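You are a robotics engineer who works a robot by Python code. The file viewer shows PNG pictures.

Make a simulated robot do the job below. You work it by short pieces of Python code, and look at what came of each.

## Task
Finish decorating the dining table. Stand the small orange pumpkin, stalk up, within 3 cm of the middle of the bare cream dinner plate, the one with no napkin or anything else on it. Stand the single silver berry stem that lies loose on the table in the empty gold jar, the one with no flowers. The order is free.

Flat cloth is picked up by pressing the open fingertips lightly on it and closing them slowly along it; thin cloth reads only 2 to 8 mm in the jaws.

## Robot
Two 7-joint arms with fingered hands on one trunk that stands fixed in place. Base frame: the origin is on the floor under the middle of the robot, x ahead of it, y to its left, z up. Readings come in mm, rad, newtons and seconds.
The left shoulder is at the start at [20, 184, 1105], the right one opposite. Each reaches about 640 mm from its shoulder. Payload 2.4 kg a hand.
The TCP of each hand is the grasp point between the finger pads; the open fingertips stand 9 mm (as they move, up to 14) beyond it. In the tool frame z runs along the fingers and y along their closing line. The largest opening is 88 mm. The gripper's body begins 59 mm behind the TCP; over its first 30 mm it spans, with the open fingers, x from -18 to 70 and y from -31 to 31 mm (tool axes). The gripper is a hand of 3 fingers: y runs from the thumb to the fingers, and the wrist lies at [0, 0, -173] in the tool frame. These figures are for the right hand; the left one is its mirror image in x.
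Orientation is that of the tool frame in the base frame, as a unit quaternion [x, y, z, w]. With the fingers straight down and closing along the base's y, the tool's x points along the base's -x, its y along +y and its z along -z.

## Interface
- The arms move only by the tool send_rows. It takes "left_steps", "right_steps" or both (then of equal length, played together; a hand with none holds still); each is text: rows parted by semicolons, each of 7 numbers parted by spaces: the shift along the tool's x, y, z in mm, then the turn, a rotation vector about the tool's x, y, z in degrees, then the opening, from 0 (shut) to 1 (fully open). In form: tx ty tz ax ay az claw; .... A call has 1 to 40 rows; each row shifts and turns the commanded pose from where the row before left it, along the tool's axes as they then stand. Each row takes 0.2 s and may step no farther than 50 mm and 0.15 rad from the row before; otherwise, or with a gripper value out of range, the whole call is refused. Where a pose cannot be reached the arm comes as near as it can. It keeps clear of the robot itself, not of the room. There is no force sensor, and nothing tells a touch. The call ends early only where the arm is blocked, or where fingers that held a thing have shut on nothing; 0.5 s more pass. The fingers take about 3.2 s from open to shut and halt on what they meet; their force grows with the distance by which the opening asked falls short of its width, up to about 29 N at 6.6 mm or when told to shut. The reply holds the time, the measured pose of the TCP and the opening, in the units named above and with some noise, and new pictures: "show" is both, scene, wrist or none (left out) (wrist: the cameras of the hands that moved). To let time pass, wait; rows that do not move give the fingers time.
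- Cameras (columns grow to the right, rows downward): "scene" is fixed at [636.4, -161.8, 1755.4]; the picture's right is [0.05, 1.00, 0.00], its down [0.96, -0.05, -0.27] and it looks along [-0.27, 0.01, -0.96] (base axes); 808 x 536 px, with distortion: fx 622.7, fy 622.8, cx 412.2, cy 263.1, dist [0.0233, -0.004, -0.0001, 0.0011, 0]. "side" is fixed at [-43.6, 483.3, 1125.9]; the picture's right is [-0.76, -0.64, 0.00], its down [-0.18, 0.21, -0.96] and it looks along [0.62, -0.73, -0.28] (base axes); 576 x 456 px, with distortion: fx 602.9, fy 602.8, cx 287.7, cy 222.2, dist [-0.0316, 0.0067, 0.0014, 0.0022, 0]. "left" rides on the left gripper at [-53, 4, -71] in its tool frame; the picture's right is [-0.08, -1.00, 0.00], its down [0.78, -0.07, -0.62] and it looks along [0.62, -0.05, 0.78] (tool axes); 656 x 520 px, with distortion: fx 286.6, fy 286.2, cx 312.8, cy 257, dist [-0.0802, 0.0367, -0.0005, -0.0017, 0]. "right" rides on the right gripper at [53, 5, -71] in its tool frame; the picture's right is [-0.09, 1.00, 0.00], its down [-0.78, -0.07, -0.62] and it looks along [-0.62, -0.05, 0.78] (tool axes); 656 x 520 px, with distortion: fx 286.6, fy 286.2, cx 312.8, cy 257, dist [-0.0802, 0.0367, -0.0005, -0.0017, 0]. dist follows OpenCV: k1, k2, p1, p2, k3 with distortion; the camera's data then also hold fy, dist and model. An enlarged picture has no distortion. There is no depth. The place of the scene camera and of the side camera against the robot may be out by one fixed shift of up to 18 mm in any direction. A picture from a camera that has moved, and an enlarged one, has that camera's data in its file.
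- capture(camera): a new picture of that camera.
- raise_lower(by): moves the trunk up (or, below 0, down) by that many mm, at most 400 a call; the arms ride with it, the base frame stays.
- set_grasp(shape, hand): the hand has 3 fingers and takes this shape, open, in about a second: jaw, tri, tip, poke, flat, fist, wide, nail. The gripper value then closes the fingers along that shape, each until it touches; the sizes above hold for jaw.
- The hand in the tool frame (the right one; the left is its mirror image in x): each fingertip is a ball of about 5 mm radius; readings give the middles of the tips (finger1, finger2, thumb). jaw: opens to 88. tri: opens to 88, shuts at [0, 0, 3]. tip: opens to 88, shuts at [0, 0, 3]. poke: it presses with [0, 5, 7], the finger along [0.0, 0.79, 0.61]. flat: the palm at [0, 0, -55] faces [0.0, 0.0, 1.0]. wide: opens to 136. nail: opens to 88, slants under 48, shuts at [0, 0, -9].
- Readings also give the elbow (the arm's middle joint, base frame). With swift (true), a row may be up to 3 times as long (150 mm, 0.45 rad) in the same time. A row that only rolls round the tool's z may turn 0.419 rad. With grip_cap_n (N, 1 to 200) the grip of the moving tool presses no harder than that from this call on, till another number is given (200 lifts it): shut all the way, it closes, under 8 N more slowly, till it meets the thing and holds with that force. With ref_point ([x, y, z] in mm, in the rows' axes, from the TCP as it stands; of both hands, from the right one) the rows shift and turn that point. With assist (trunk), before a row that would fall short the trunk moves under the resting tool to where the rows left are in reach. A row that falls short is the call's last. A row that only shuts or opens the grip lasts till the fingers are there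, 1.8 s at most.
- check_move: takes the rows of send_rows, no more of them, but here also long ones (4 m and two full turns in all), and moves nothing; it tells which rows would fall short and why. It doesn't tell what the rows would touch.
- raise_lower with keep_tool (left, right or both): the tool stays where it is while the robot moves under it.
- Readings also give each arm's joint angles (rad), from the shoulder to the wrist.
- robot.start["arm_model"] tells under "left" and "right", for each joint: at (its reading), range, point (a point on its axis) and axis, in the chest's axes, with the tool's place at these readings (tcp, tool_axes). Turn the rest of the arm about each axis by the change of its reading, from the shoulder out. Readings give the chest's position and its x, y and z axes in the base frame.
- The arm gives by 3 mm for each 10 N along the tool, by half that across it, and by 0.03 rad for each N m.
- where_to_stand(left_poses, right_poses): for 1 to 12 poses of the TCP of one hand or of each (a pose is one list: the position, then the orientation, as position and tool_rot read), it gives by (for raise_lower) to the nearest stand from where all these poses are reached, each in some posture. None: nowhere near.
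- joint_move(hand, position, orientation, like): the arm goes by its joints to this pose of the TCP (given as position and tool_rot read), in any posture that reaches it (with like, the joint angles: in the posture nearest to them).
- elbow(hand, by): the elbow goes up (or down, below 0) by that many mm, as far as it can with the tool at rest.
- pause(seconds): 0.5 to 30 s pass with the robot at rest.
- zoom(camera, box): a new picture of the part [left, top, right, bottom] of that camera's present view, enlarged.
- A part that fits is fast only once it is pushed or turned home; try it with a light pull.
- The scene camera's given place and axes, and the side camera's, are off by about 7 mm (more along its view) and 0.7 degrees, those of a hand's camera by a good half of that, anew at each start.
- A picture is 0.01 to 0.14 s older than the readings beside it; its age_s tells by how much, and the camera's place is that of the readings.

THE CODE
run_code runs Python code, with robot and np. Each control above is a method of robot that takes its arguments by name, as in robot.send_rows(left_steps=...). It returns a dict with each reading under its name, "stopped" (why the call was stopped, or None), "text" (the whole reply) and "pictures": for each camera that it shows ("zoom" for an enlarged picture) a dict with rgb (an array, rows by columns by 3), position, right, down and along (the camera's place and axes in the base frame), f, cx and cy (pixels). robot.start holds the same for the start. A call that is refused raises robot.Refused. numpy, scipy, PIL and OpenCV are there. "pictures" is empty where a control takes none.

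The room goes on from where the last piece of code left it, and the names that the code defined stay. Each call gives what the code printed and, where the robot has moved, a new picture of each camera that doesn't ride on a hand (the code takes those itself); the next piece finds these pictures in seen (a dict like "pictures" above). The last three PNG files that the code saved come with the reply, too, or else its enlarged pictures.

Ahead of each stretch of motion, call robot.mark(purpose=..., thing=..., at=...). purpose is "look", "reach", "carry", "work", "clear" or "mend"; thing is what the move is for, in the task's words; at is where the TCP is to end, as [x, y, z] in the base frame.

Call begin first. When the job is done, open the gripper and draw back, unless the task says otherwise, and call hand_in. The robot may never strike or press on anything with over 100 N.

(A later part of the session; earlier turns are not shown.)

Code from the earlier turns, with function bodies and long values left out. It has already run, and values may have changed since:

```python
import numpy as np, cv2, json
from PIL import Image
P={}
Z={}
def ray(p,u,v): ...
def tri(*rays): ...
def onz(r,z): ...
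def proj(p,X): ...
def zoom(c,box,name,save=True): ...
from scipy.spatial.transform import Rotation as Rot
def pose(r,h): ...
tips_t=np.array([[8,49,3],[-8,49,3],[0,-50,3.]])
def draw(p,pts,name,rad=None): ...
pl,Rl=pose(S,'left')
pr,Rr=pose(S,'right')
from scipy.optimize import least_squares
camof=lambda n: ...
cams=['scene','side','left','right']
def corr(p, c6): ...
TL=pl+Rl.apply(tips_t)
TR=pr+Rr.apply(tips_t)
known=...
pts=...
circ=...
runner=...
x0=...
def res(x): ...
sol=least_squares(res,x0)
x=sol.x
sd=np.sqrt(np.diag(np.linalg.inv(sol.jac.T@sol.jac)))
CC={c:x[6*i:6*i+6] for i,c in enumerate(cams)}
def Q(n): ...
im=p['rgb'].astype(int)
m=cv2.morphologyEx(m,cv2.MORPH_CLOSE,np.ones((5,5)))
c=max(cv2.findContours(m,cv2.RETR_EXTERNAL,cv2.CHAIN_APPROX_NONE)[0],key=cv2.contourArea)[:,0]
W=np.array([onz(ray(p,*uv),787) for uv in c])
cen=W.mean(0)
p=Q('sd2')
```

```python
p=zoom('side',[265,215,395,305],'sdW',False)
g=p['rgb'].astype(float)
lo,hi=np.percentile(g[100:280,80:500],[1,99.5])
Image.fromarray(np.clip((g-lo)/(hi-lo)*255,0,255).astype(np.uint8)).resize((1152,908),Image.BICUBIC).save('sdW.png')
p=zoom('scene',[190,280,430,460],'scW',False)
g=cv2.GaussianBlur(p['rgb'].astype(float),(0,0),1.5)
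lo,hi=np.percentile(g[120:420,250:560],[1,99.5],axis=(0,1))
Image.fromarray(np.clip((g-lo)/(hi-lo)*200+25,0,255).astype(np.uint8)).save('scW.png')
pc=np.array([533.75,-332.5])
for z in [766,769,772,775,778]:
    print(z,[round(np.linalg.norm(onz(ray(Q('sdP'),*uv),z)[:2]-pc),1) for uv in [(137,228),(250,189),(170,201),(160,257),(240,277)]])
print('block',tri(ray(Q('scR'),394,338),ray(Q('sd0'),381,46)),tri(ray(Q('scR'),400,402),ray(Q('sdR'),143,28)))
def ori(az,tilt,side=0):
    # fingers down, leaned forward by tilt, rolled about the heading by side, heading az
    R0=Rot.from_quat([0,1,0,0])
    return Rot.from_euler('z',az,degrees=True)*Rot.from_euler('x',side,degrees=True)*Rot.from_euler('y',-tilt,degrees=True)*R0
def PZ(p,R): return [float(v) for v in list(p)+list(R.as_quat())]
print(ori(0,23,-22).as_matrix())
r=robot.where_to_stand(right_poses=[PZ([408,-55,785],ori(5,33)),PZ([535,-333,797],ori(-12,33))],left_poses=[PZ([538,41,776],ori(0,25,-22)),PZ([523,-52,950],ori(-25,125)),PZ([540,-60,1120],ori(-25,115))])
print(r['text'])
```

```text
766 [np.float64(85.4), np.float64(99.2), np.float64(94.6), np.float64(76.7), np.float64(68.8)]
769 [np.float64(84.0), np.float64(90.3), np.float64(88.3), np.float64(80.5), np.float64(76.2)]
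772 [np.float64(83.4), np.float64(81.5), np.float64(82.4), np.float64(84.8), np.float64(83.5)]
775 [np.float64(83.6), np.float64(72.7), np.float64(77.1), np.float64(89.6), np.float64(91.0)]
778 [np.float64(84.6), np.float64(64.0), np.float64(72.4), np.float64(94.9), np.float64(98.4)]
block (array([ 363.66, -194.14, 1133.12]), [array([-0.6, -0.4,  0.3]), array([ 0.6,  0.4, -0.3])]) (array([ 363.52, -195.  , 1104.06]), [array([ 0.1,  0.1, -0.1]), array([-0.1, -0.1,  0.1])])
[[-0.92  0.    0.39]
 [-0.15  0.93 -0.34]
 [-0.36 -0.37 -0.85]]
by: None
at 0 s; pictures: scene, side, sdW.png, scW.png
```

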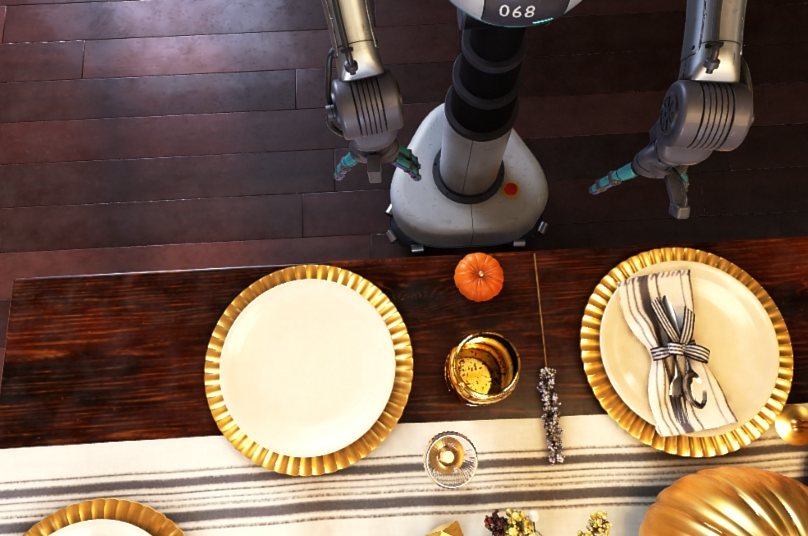

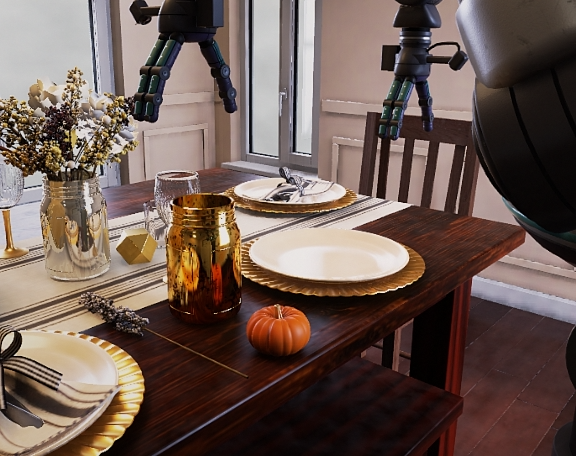

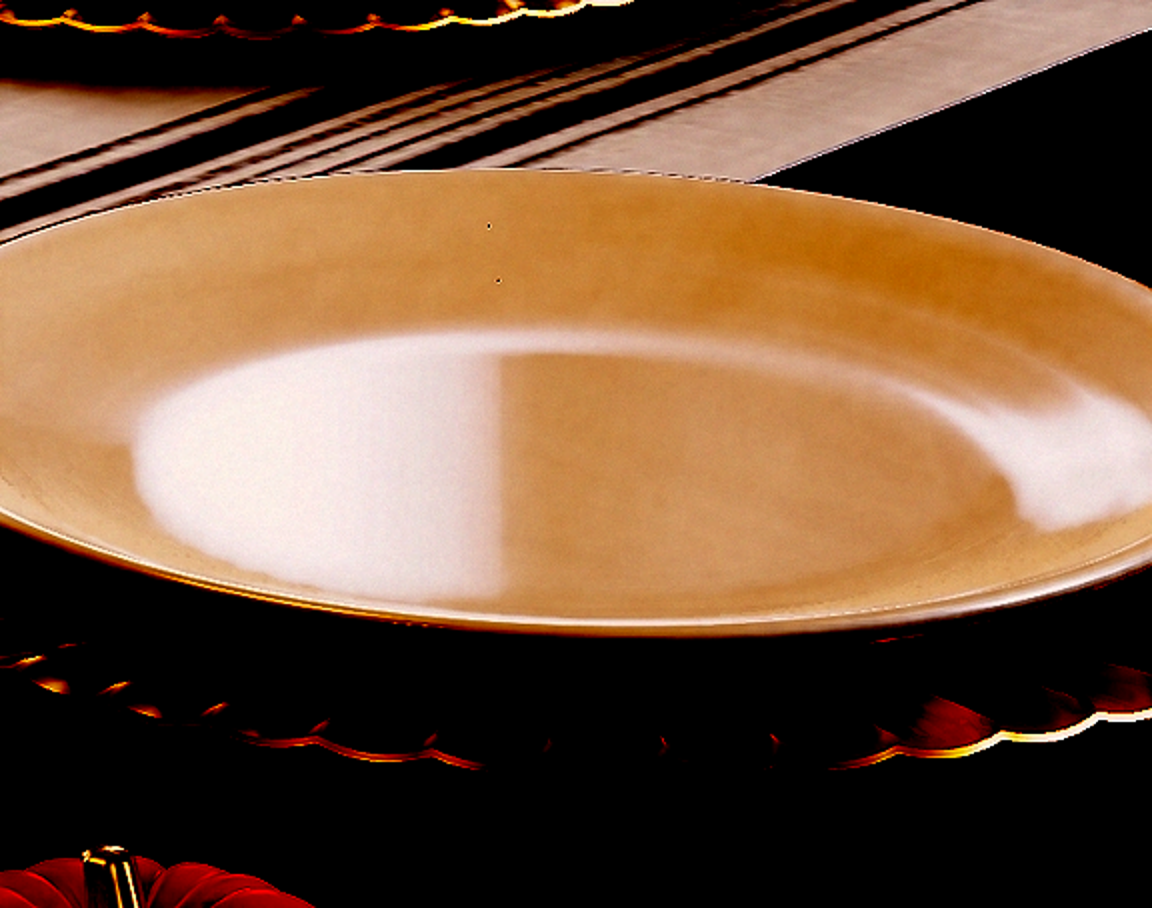

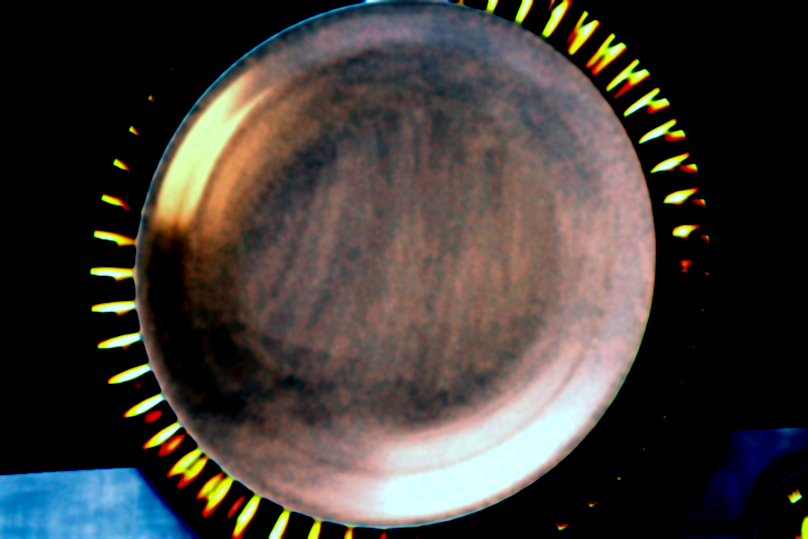

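```python
for z in [768,770,772]:
    print(z,[float(round(np.linalg.norm(onz(ray(Q('sdW'),uv[0]/2,uv[1]/2),z)[:2]-pc),1)) for uv in [(133,460),(550,350),(900,405),(1015,500),(450,598),(250,560)]])
def wts(h,*ps):
    return robot.where_to_stand(**{h+'_poses':[PZ(*p) for p in ps]})['by']
for t in [30,35,40,45]:
    a=([408,-55,785],ori(5,t));b=([535,-333,796],ori(-12,t));c=([535,-333,850],ori(-12,t))
    print('R',t,wts('right',a),wts('right',b),wts('right',a,b,c))
for a in [22,25,28,31,35,40]:
    print('L',a,[wts('left',([538,41,776],ori(0,a,-b))) for b in [0,15,25,35]])
for t in [100,115,125]:
    print('J',t,[(wts('left',([523,-52,950],ori(az,t))),wts('left',([540,-60,1120],ori(az,t)))) for az in [-15,-25,-40,-60]])
```

```text
768 [83.8, 80.8, 88.3, 89.5, 66.4, 74.7]
770 [83.3, 74.9, 84.6, 89.2, 71.3, 77.9]
772 [83.1, 69.1, 81.1, 89.2, 76.2, 81.3]
R 30 0.0 None None
R 35 0.0 -200.0 None
R 40 0.0 -200.0 -100.0
R 45 0.0 -200.0 -100.0
L 22 [None, None, None, None]
L 25 [None, None, None, None]
L 28 [None, None, None, None]
L 31 [None, None, -200.0, -200.0]
L 35 [None, -200.0, -200.0, -200.0]
L 40 [-200.0, -200.0, -200.0, -200.0]
J 100 [(-200.0, 0.0), (-200.0, 0.0), (-200.0, 0.0), (-200.0, None)]
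J 115 [(-200.0, 0.0), (-200.0, 0.0), (-200.0, 0.0), (-200.0, None)]
J 125 [(-200.0, -100.0), (-200.0, -100.0), (-200.0, -100.0), (None, None)]
at 0 s; pictures: scene, side
```

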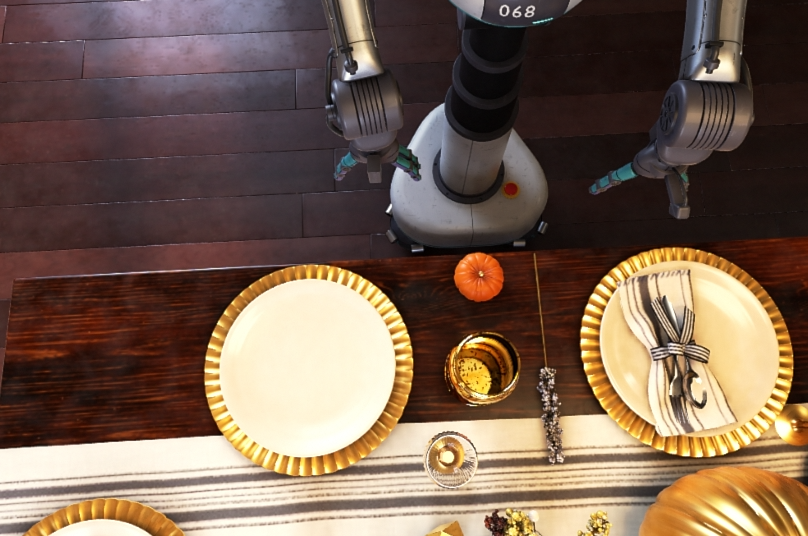

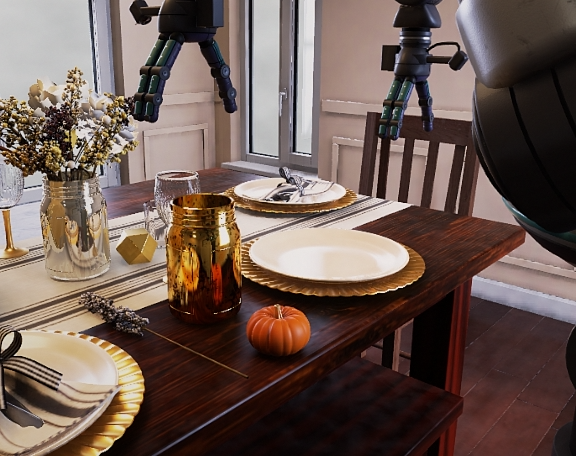

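```python
from scipy.spatial.transform import Slerp
from scipy.interpolate import PchipInterpolator
def make_path(way,step=30,rot=0.13,smooth=True):
    # way: list of (pos,Rot,claw); returns sampled poses (without the first)
    n=[max(np.linalg.norm(np.array(b[0],float)-a[0])/step,(a[1].inv()*b[1]).magnitude()/rot,1e-3) for a,b in zip(way,way[1:])]
    s=np.r_[0,np.cumsum(n)]
    ps=np.array([w[0] for w in way],float)
    f=PchipInterpolator(s,ps) if smooth and len(way)>2 else (lambda t:np.array([np.interp(t,s,ps[:,i]) for i in range(3)]))
    sl=Slerp(s,Rot.concatenate([w[1] for w in way]))
    N=int(np.ceil(s[-1]-1e-6))
    return [(f(t),sl(min(t,s[-1])),float(np.interp(t,s,[w[2] for w in way]))) for t in np.linspace(0,s[-1],N+1)[1:]]
def to_rows(p0,R0,poses):
    rows=[];p0=np.array(p0,float)
    for p,R,c in poses:
        d=R0.inv().apply(p-p0);w=np.degrees((R0.inv()*R).as_rotvec())
        rows.append(' '.join('%.3f'%v for v in [*d,*w,c]));p0,R0=p,R
    return '; '.join(rows)
def check(h,cur,way,**k):
    ps=make_path([cur]+way,**k)
    r=robot.check_move(**{h+'_steps':to_rows(cur[0],cur[1],ps)})
    return len(ps),r
up=np.array([0,0,170.])
n,r=check('right',(pr,Rr,1),[(up+[368,-58,836],ori(5,38),1),(up+[408,-55,785],ori(5,38),1),(up+[412,-75,835],ori(3,38),1),(up+[470,-235,848],ori(-5,38),1),(up+[535,-333,820],ori(-12,38),1),(up+[535,-333,795],ori(-12,38),1)])
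print(n,r['text']);print(r.keys())
for a,b in [(22,25),(25,25),(28,25),(31,25),(28,10),(31,10)]:
    R=ori(0,a,-b);g=np.array([538,41,776.])
    n,r=check('left',(pl,Rl,1),[(up+g-R.apply([0,0,60]),R,1),(up+g,R,1)])
    print(a,b,np.linalg.norm(up+g-R.apply([0,0,173])-[20.4,184.4,1104.7]).round(),n,r['text'])
```

```text
20 every row is in reach
right fingertips at the last pose, as now bent (base frame): [[542.0, -286.0, 957.0], [554.0, -288.0, 967.0], [527.0, -384.0, 963.0]]
dict_keys(['stopped', 'text', 'every row is in reach', 'right fingertips at the last pose, as now bent (base frame)', 'pictures'])
22 25 459.0 8 every row is in reach
left fingertips at the last pose, as now bent (base frame): [[546.0, 85.0, 925.0], [531.0, 83.0, 920.0], [539.0, -6.0, 964.0]]
25 25 451.0 8 every row is in reach
left fingertips at the last pose, as now bent (base frame): [[546.0, 85.0, 925.0], [532.0, 83.0, 919.0], [539.0, -6.0, 964.0]]
28 25 444.0 8 every row is in reach
left fingertips at the last pose, as now bent (base frame): [[546.0, 86.0, 926.0], [532.0, 83.0, 919.0], [539.0, -6.0, 964.0]]
31 25 437.0 8 every row is in reach
left fingertips at the last pose, as now bent (base frame): [[546.0, 86.0, 926.0], [533.0, 82.0, 919.0], [539.0, -6.0, 964.0]]
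28 10 452.0 8 every row is in reach
left fingertips at the last pose, as now bent (base frame): [[546.0, 89.0, 938.0], [532.0, 88.0, 931.0], [539.0, -9.0, 952.0]]
31 10 445.0 8 every row is in reach
left fingertips at the last pose, as now bent (base frame): [[546.0, 89.0, 939.0], [533.0, 88.0, 930.0], [539.0, -9.0, 952.0]]
at 0 s; pictures: scene, side
```

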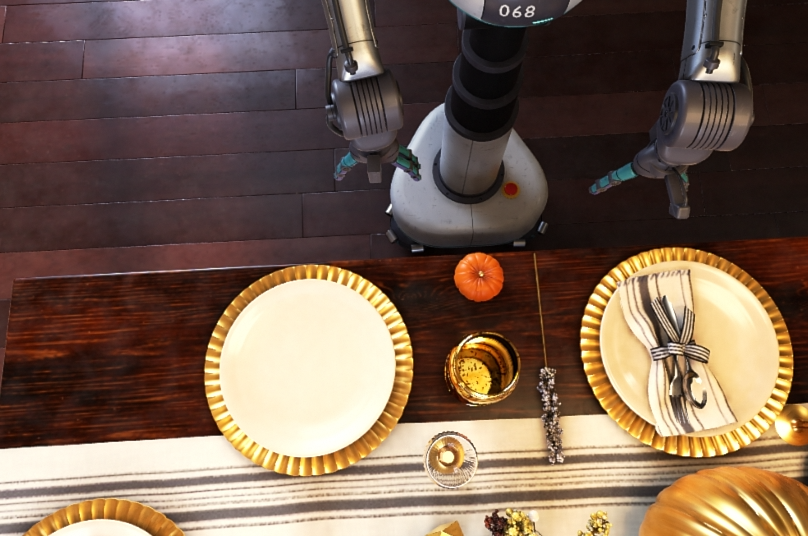

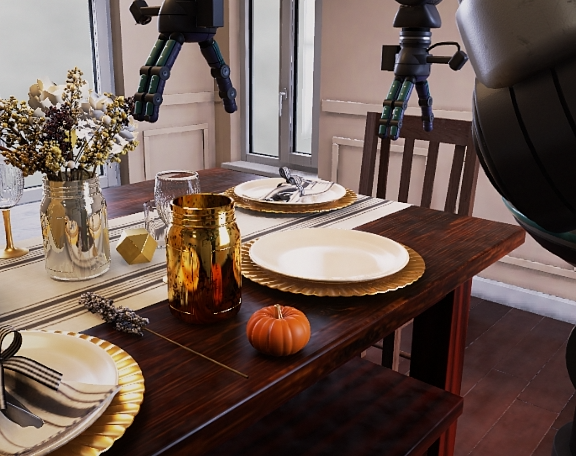

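```python
R=ori(0,26,-22);g=np.array([538,41,776.])
for dz in [150,170,190]:
  up=np.array([0,0,dz*1.])
  for t in [100,116,126]:
    way=[(up+g-R.apply([0,0,60]),R,1),(up+g,R,1),(up+[525,45,850],R,1),(up+[500,45,1040],ori(-15,85,-5),1),(up+[515,10,1115],ori(-22,t-5),1),(up+[540,-60,1118],ori(-25,t),1),(up+[523,-52,950],ori(-25,t),1),(up+[450,-18,950],ori(-25,t-10),1)]
    n,r=check('left',(pl,Rl,1),way,step=40,rot=0.15)
    print(dz,t,n,r['text'].split('\n')[0])
```

```text
150 100 25 every row is in reach
150 116 26 every row is in reach
150 126 28 every row is in reach
170 100 25 every row is in reach
170 116 26 every row is in reach
170 126 27 every row is in reach
190 100 25 every row is in reach
190 116 26 every row is in reach
190 126 27 every row is in reach
at 0 s; pictures: scene, side
```

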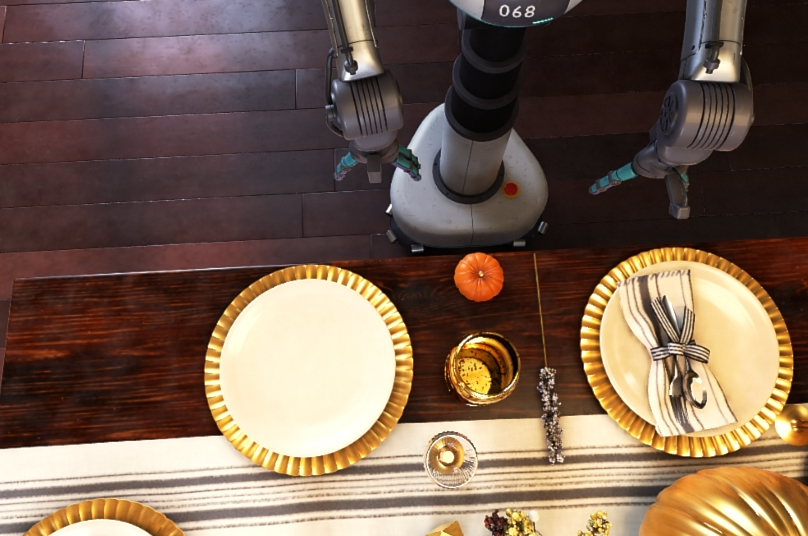

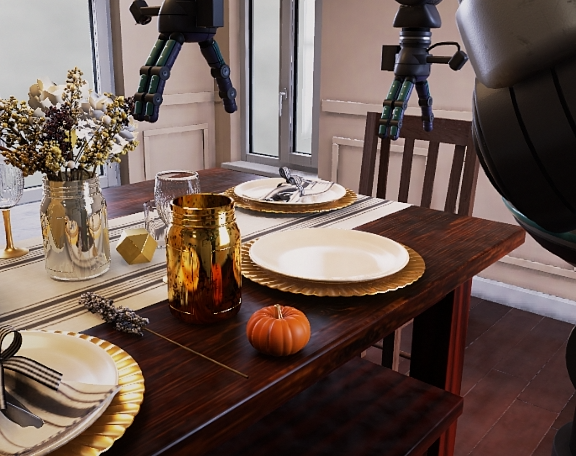

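```python
robot.mark(purpose='reach',thing='small orange pumpkin',at=[408,-55,785])
r=robot.raise_lower(by=-170);print(r['text'])
r=robot.set_grasp(shape='wide',hand='right');print(r['text'])
cur={}
cur['right']=(*pose(r,'right'),1.0);cur['left']=(*pose(r,'left'),1.0)
def go(h,way,show='wrist',step=30,rot=0.13,smooth=True,extra=[],**k):
    global last
    ps=(make_path([cur[h]]+way,step,rot,smooth) if way else [])+list(extra)
    rows=to_rows(cur[h][0],cur[h][1],ps)
    c=robot.check_move(**{h+'_steps':rows})
    if 'every row is in reach' not in c['text']:
        print('NOT SENT',c['text']);return None
    r=robot.send_rows(**{h+'_steps':rows},show=show,**k)
    cur[h]=(np.array(ps[-1][0],float),ps[-1][1],ps[-1][2]);last=r
    p,R=pose(r,h)
    print('t',r['time_s'],'stopped',r['stopped'],'pos',p,'err',p-cur[h][0],'roterr',np.degrees((R*cur[h][1].inv()).as_rotvec()),'grip',r[h+'_grip_width'])
    print(' tips',r[h+'_fingertips'],'q',r[h+'_joint angles'],'elbow',r[h+'_elbow'],'chest',r['chest position'])
    return r
Rg=ori(5,38)
r=go('right',[([340,-110,858],ori(3,22),0.85),([371,-58,833],Rg,0.78)])
Z['r2']=r['pictures']['right'];Image.fromarray(Z['r2']['rgb']).save('r2.png')
```

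```text
time_s: 2.6
left_position: [376.0, 105.7, 905.9]
left_tool_rot: [0.0, 1.0, 0.0, 0.0]
left_grip_width: 87.8
left_shape: jaw
left_fingertips: [[-8.0, 49.0, 1.8], [8.1, 48.3, 3.2], [-0.1, -50.4, 3.0]]
left_joint angles: [2.618, -0.188, 0.086, 1.353, 0.126, -1.25, 1.7]
left_elbow: [161.7, 136.4, 1125.1]
right_position: [322.8, -203.6, 864.2]
right_tool_rot: [-0.001, 1.0, 0.0, 0.0]
right_grip_width: 88.1
right_shape: jaw
right_fingertips: [[7.4, 49.3, 3.8], [-8.3, 49.2, 4.3], [-0.7, -49.7, 2.6]]
right_joint angles: [2.772, 0.206, 0.096, 1.845, -0.278, -0.958, -1.391]
right_elbow: [128.2, -231.0, 1144.5]
trunk travel left (down, up): [-148.0, 682.0]
chest position: [0.4, 0.2, 935.6]
chest axes: [[1.0, 0.0, -0.0003], [0.0, 1.0, 0.0], [0.0003, 0.0, 1.0]]
time_s: 3.5
left_position: [375.9, 105.7, 905.4]
left_tool_rot: [0.0, 1.0, 0.0, 0.0]
left_grip_width: 87.8
left_shape: jaw
left_fingertips: [[-8.0, 49.0, 1.8], [8.1, 48.3, 3.2], [-0.1, -50.4, 3.0]]
left_joint angles: [2.618, -0.188, 0.086, 1.354, 0.126, -1.248, 1.7]
left_elbow: [161.7, 136.4, 1125.1]
right_position: [322.7, -203.6, 863.8]
right_tool_rot: [-0.001, 1.0, 0.0, 0.0]
right_grip_width: 136.1
right_shape: wide
right_fingertips: [[7.3, 73.5, -13.1], [-8.2, 72.3, -13.1], [0.2, -73.3, -14.0]]
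right_joint angles: [2.77, 0.206, 0.096, 1.845, -0.278, -0.956, -1.391]
right_elbow: [130.8, -231.9, 1144.8]
trunk travel left (down, up): [-148.0, 682.0]
chest position: [0.3, 0.2, 935.5]
chest axes: [[1.0, 0.0, -0.0002], [0.0, 1.0, 0.0001], [0.0002, -0.0001, 1.0]]
t 5.3 stopped None pos [372.  -57.7 833.1] err [1.  0.3 0.1] roterr [-0.   -0.21 -0.03] grip 105.3
 tips [[7.7, 60.9, -3.5], [-7.9, 61.2, -4.2], [0.0, -53.1, 0.1]] q [2.808, -0.394, 0.291, 2.103, -0.175, 0.035, -0.981] elbow [117.1, -86.2, 1131.9] chest [0.3, 0.2, 935.5]
at 5 s; pictures: scene, side, r2.png
```

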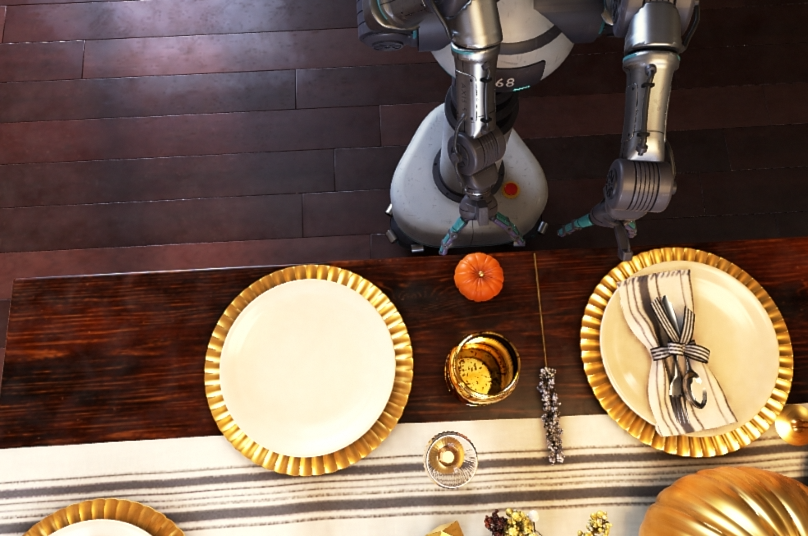

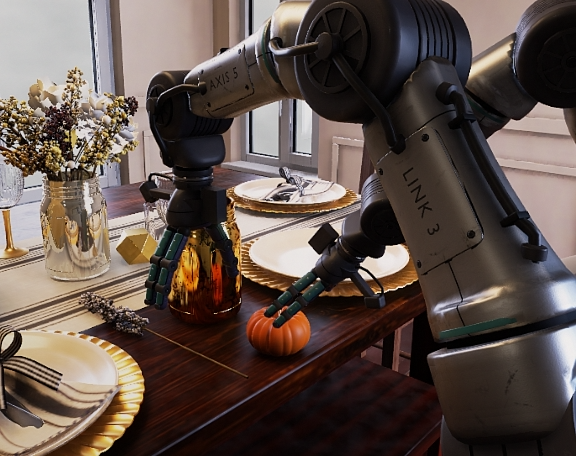

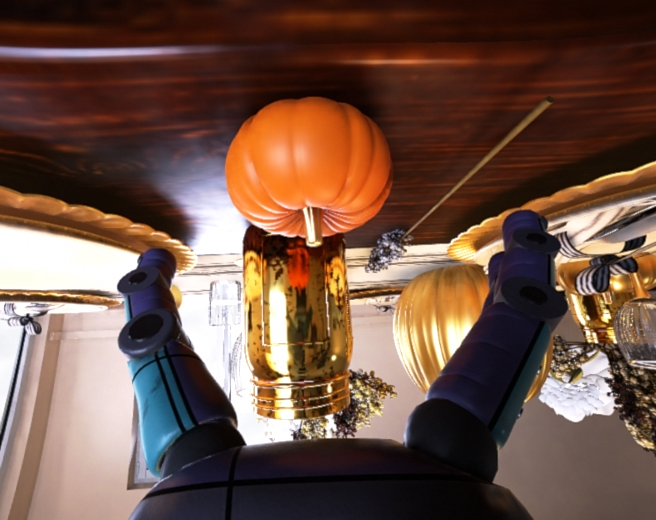

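```python
for n,X in [('stalk',[409.4,-55,819.5]),('centre',[407,-54.8,786]),('end',[369.7,40.6,776.2]),('fork',[554.4,41.1,775.7]),('rim near',[515.4,-69,925]),('edge',[360.5,-60,760])]:
    print(n,proj(Q('r2'),X))
zoom('right',[350,80,590,280],'r3',False)
draw(Q('r3'),[[369.7,40.6,776.2],[554.4,41.1,775.7],[460,40.8,776]],'r3')
zoom('right',[190,80,430,270],'r4',False)
draw(Q('r4'),[[409.4,-55,819.5],[407,-54.8,786],[394,-92.6,786],[394,-17,786]],'r4')
zoom('left',[150,0,656,400],'l2')
```

```text
stalk [314.37 245.95]
centre [310.88 178.31]
end [553.11 100.62]
fork [403.43 239.27]
rim near [300.28 420.74]
edge [293.73  49.33]
at 5 s; pictures: r3.png, r4.png, l2.png
```

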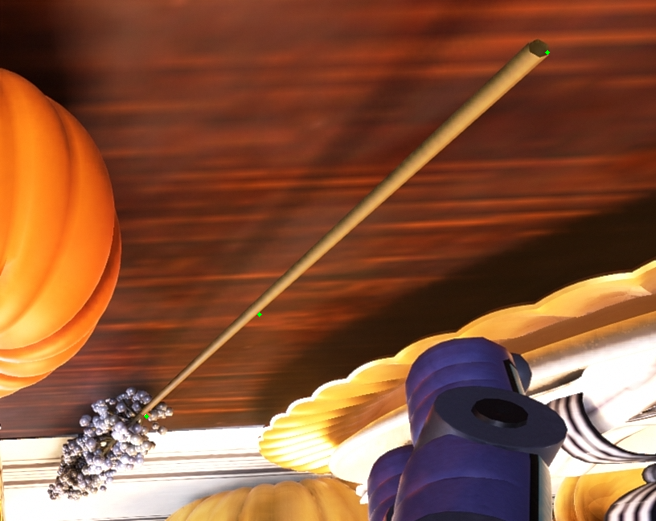

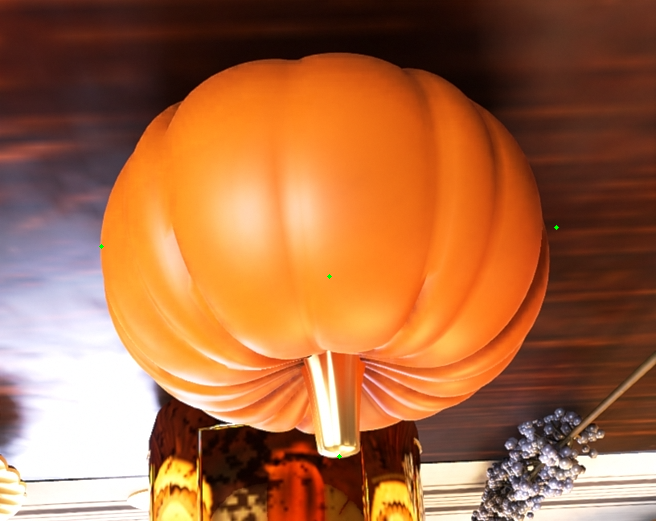

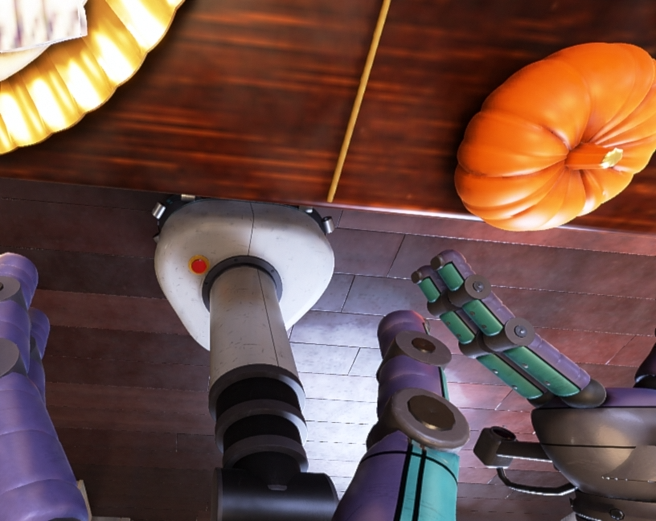

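```python
gp=np.array([406.3,-55.3,786])
r=go('right',[(gp,Rg,0.72)],step=16,extra=[(gp,Rg,0.0)],grip_cap_n=15)
Image.fromarray(r['pictures']['right']['rgb']).save('r5.png')
zoom('side',[215,265,375,390],'sd5')
```

```text
t 8.6 stopped None pos [405.2 -55.8 786. ] err [-1.1 -0.5  0. ] roterr [-0.   -0.21 -0.03] grip 71.5
 tips [[7.9, 39.7, 4.3], [-7.7, 40.8, 2.3], [-0.6, -41.8, 3.0]] q [2.532, -0.41, 0.213, 1.934, 0.335, 0.119, -1.522] elbow [165.6, -83.8, 1098.0] chest [0.3, 0.2, 935.2]
at 9 s; pictures: scene, side, r5.png, sd5.png
```

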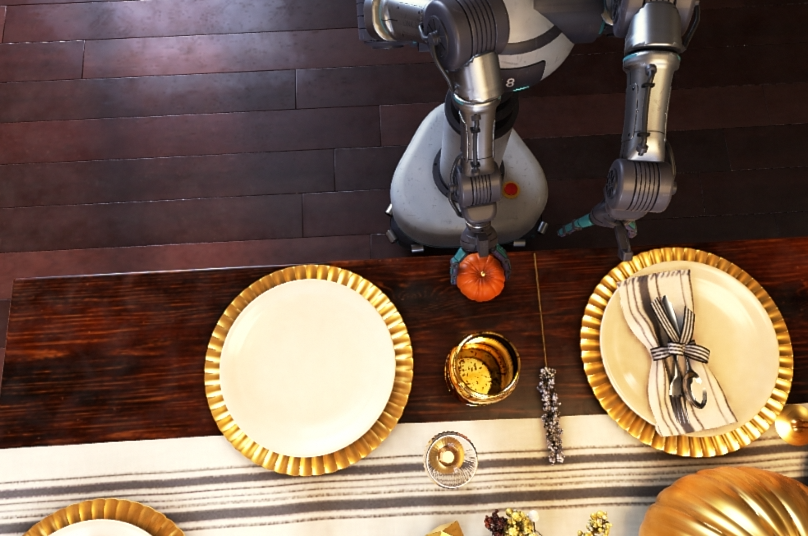

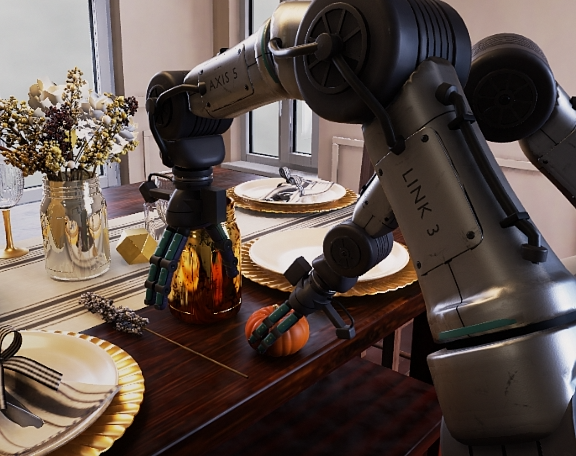

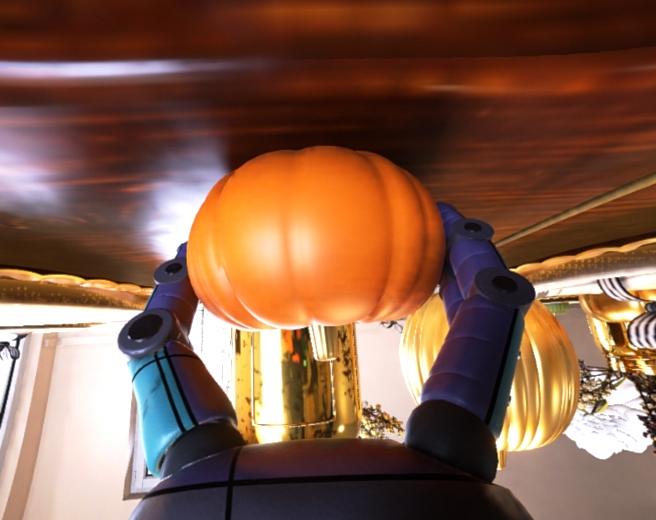

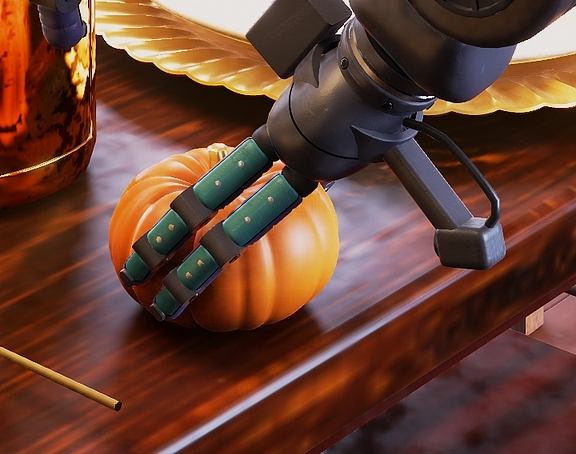

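```python
Z['r5']=r['pictures']['right']
robot.mark(purpose='carry',thing='small orange pumpkin',at=[532,-333,795])
Rp=ori(-12,38)
r=go('right',[([406,-60,812],Rg,0),([412,-100,842],ori(2,38),0),([465,-235,848],ori(-5,38),0),([524,-322,830],Rp,0),([532,-333,808],Rp,0)],step=24)
Z['r6']=r['pictures']['right'];Image.fromarray(Z['r6']['rgb']).save('r6.png')
zoom('scene',[140,255,480,485],'sc6')
zoom('side',[260,195,400,305],'sd6')
```

```text
t 12.1 stopped None pos [ 531.7 -333.5  807.3] err [-0.3 -0.5 -0.7] roterr [ 0.02  0.07 -0.02] grip 70.4
 tips [[7.8, 39.6, 3.7], [-7.7, 40.8, 2.3], [-0.6, -41.8, 3.0]] q [2.108, 0.262, -0.15, 1.03, 0.141, -0.401, -1.773] elbow [231.5, -248.5, 1028.9] chest [0.3, 0.2, 935.2]
at 12 s; pictures: scene, side, r6.png, sc6.png, sd6.png
```

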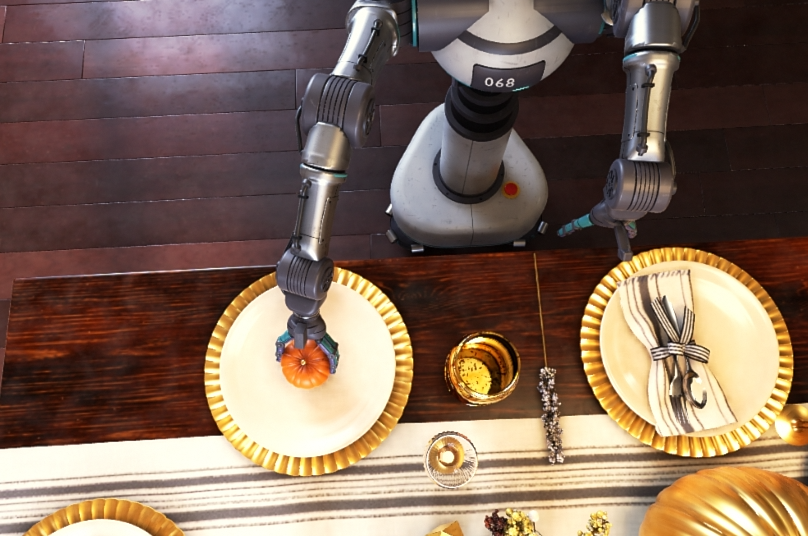

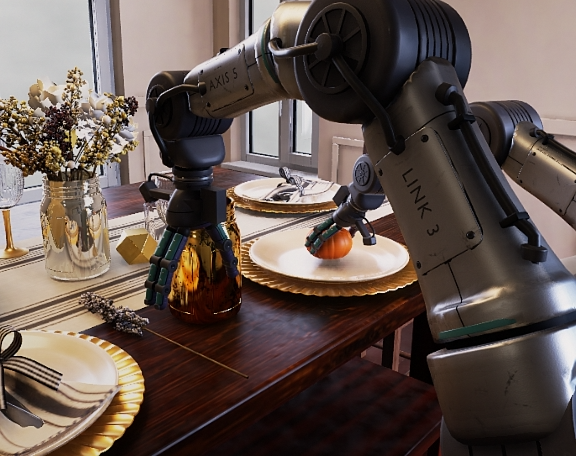

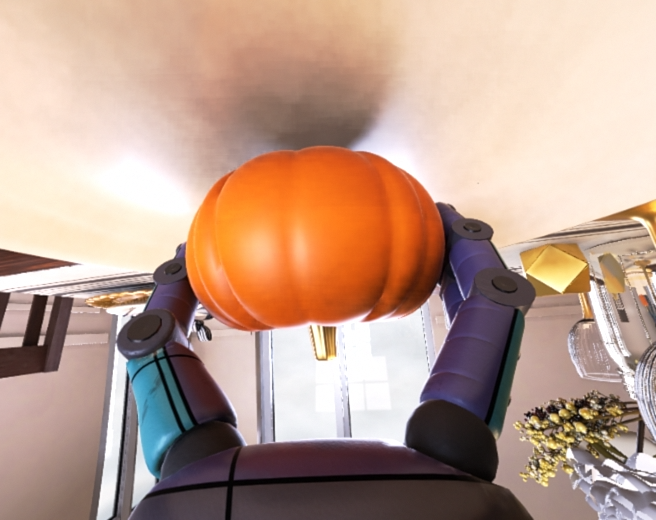

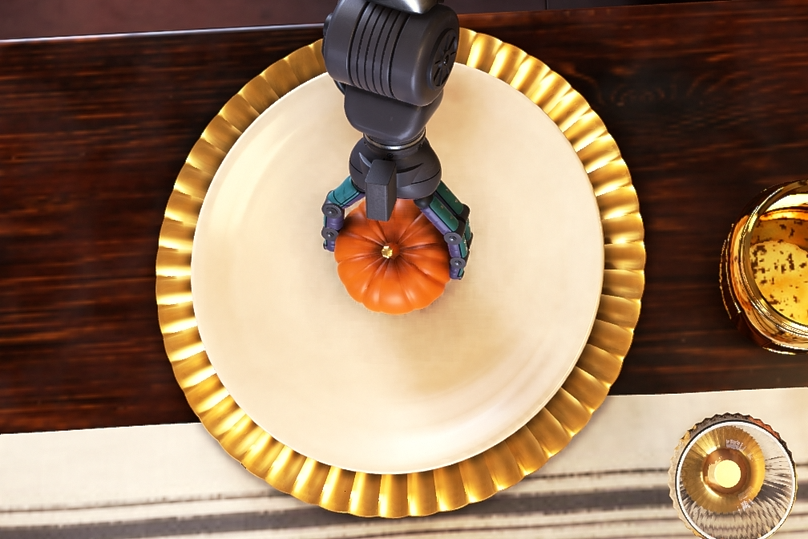

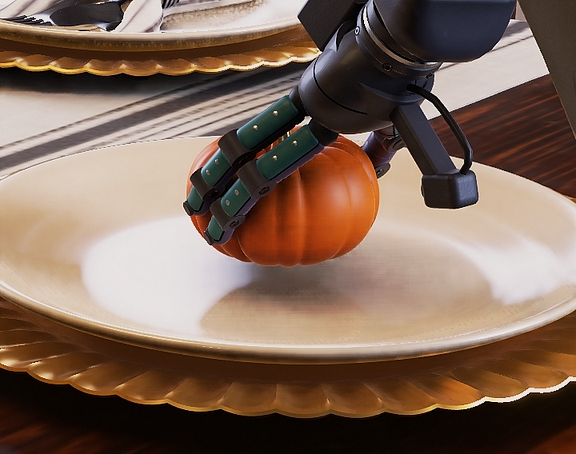

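```python
print(onz(ray(Q('sc6'),393,255),807))
r=go('right',[],extra=[(np.array([531,-333,z]),Rp,0) for z in [802,798,795.5,794.5]])
Z['r7']=r['pictures']['right'];Image.fromarray(Z['r7']['rgb']).save('r7.png')
zoom('side',[260,195,400,305],'sd7')
def omask(p):
    im=p['rgb'].astype(int);m=((im[...,0]-im[...,2]>120)&(im[...,0]-im[...,1]>70)).astype(np.uint8)
    return [int(np.argmax(m[100:,u]))+100 for u in (240,280,320,360,400)]
print(omask(Z['r5']),omask(Z['r6']),omask(Z['r7']))
```

```text
[ 533.61 -333.48  807.  ]
t 13.0 stopped None pos [ 529.6 -332.   795. ] err [-1.4  1.   0.5] roterr [ 0.14 -0.16 -0.09] grip 70.2
 tips [[7.8, 39.6, 3.7], [-7.7, 40.8, 2.3], [-0.6, -41.8, 3.0]] q [2.087, 0.269, -0.138, 1.045, 0.14, -0.363, -1.778] elbow [231.2, -251.3, 1026.0] chest [0.3, 0.2, 935.2]
[167, 154, 148, 158, 173] [167, 152, 147, 153, 170] [168, 159, 153, 162, 175]
at 13 s; pictures: scene, side, r7.png, sd7.png
```

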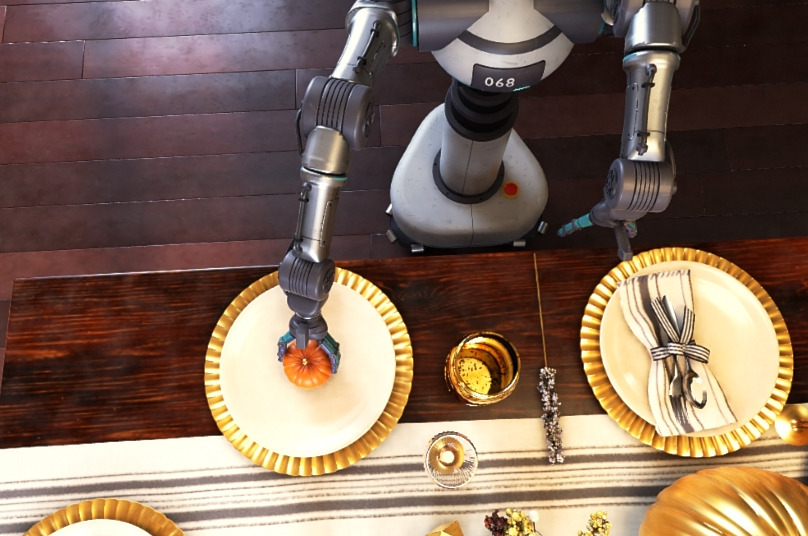

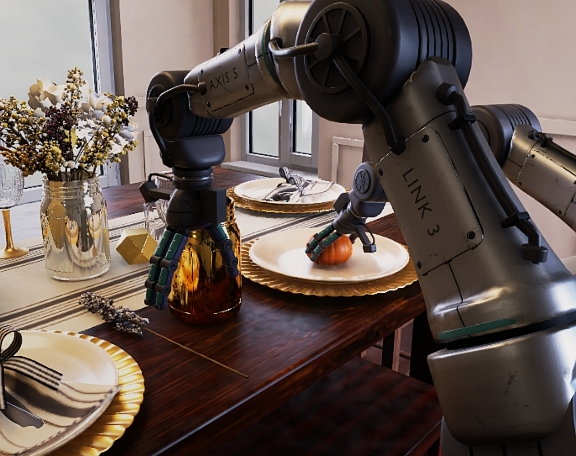

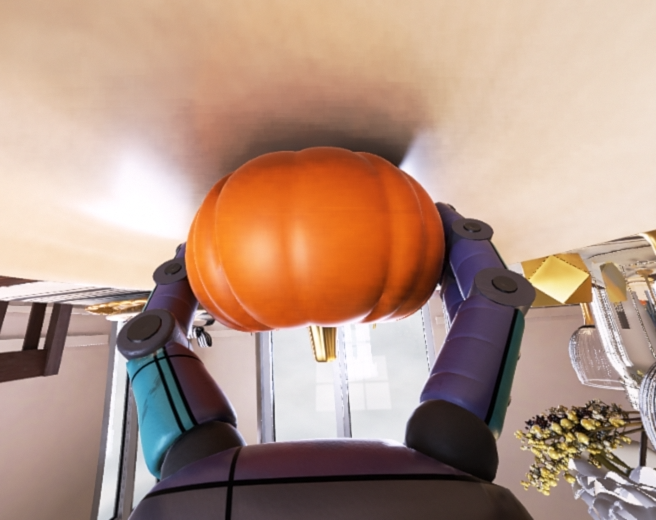

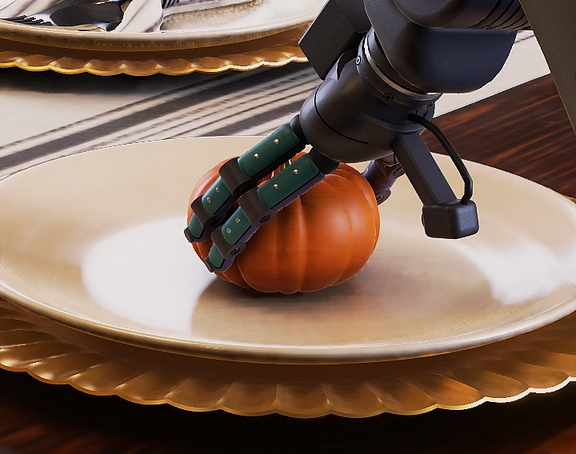

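```python
robot.mark(purpose='clear',thing='small orange pumpkin',at=[430,-290,905])
p0=cur['right'][0]
ps=[(p0,Rp,0.74)]+make_path([(p0,Rp,0.74),(p0-Rp.apply([0,0,62])+[0,0,4],Rp,0.74),([430,-290,905],ori(12,38),0.74)],step=24)
r=go('right',[],extra=ps)
Z['r8']=r['pictures']['right'];Image.fromarray(Z['r8']['rgb']).save('r8.png')
zoom('scene',[140,255,480,485],'sc8')
zoom('side',[260,195,400,305],'sd8')
```

```text
t 16.5 stopped None pos [ 429.8 -289.2  903.9] err [-0.2  0.8 -1.1] roterr [-0.05  0.1  -0.24] grip 99.6
 tips [[8.0, 54.6, 0.0], [-8.5, 55.7, 0.3], [0.0, -56.7, 0.0]] q [2.777, 0.449, -0.093, 1.67, -0.075, -0.456, -2.096] elbow [122.9, -288.2, 1124.2] chest [0.5, 0.2, 935.2]
at 17 s; pictures: scene, side, r8.png, sc8.png, sd8.png
```

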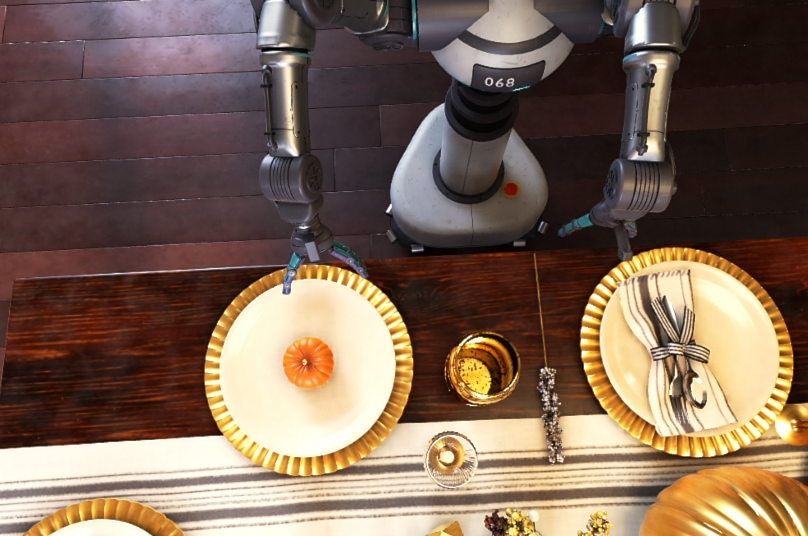

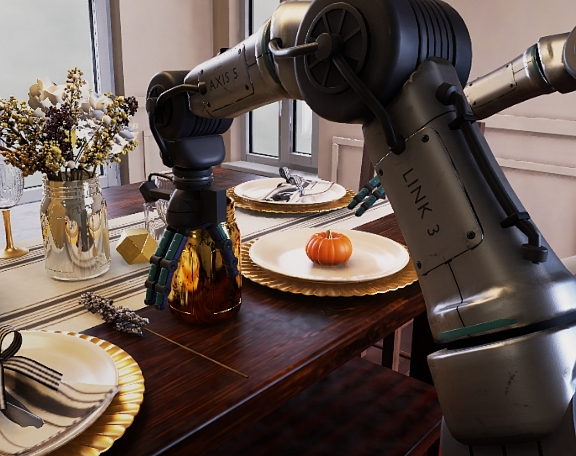

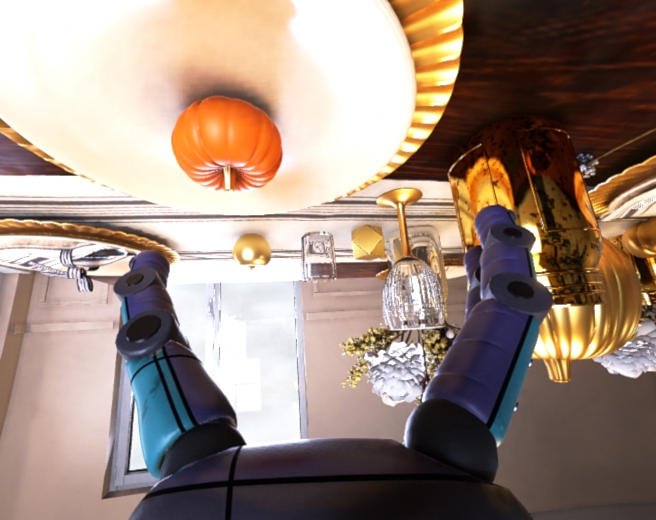

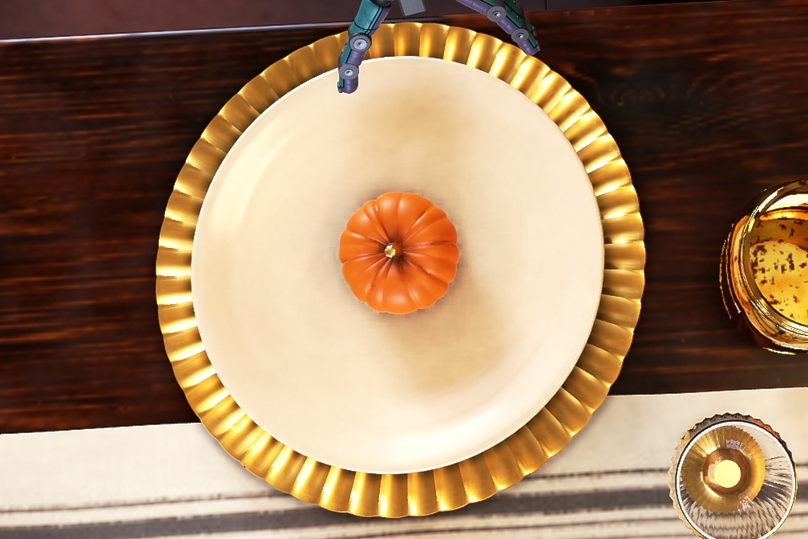

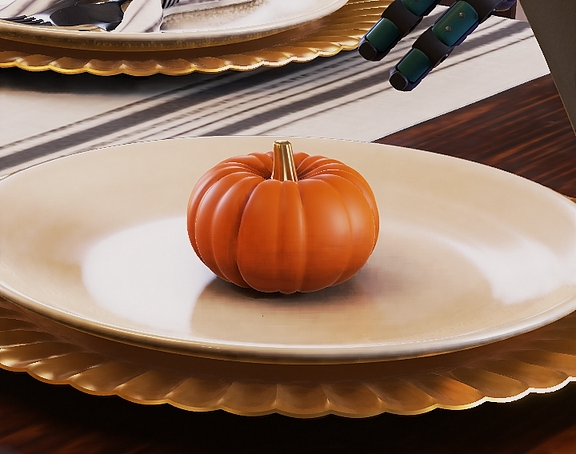

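```python
print('pumpkin',onz(ray(Q('sc8'),399,252),795),pc)
print('end',tri(ray(Q('sc1'),478,55),ray(Q('sd2'),213,398),ray(Q('l1'),104,394),ray(Q('r1'),533,97),ray(Q('r3'),539,48),ray(Q('l2'),330,202)))
print('fork',tri(ray(Q('scJ'),786,264),ray(Q('sdS'),231,213),ray(Q('r3'),144,413)))
robot.mark(purpose='reach',thing='silver berry stem',at=[537,41,774])
Rs=ori(0,29,-5)
r=go('left',[([450,72,868],ori(0,17,-3),0.55),([521,43,803],Rs,0.2)],step=15)
Z['l9']=r['pictures']['left'];Image.fromarray(Z['l9']['rgb']).save('l9.png')
zoom('side',[70,240,230,365],'sd9')
```

```text
pumpkin [ 530.58 -331.5   795.  ] [ 533.75 -332.5 ]
end (array([369.52,  40.22, 776.28]), [array([-0.1,  1.2,  0.3]), array([ 0.2,  0.4, -0.2]), array([ 0.2,  0. , -0. ]), array([0.2, 0.2, 0.2]), array([ 0.2, -0.8, -0.8]), array([-0.7, -1. ,  0.6])])
fork (array([554.72,  40.91, 775.02]), [array([-0.5,  0.2,  0.1]), array([0.5, 0.2, 0.5]), array([ 0. , -0.5, -0.6])])
t 19.6 stopped None pos [520.5  44.2 804.1] err [-0.5  1.2  1.1] roterr [-0.14 -0.   -0.26] grip 14.9
 tips [[-8.0, 8.3, 1.2], [8.5, 8.4, 1.2], [0.7, -6.6, -0.8]] q [2.08, -0.302, 0.056, 0.923, 0.038, -0.627, 1.883] elbow [227.1, 113.1, 1025.1] chest [0.4, 0.1, 935.5]
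at 20 s; pictures: scene, side, l9.png, sd9.png
```

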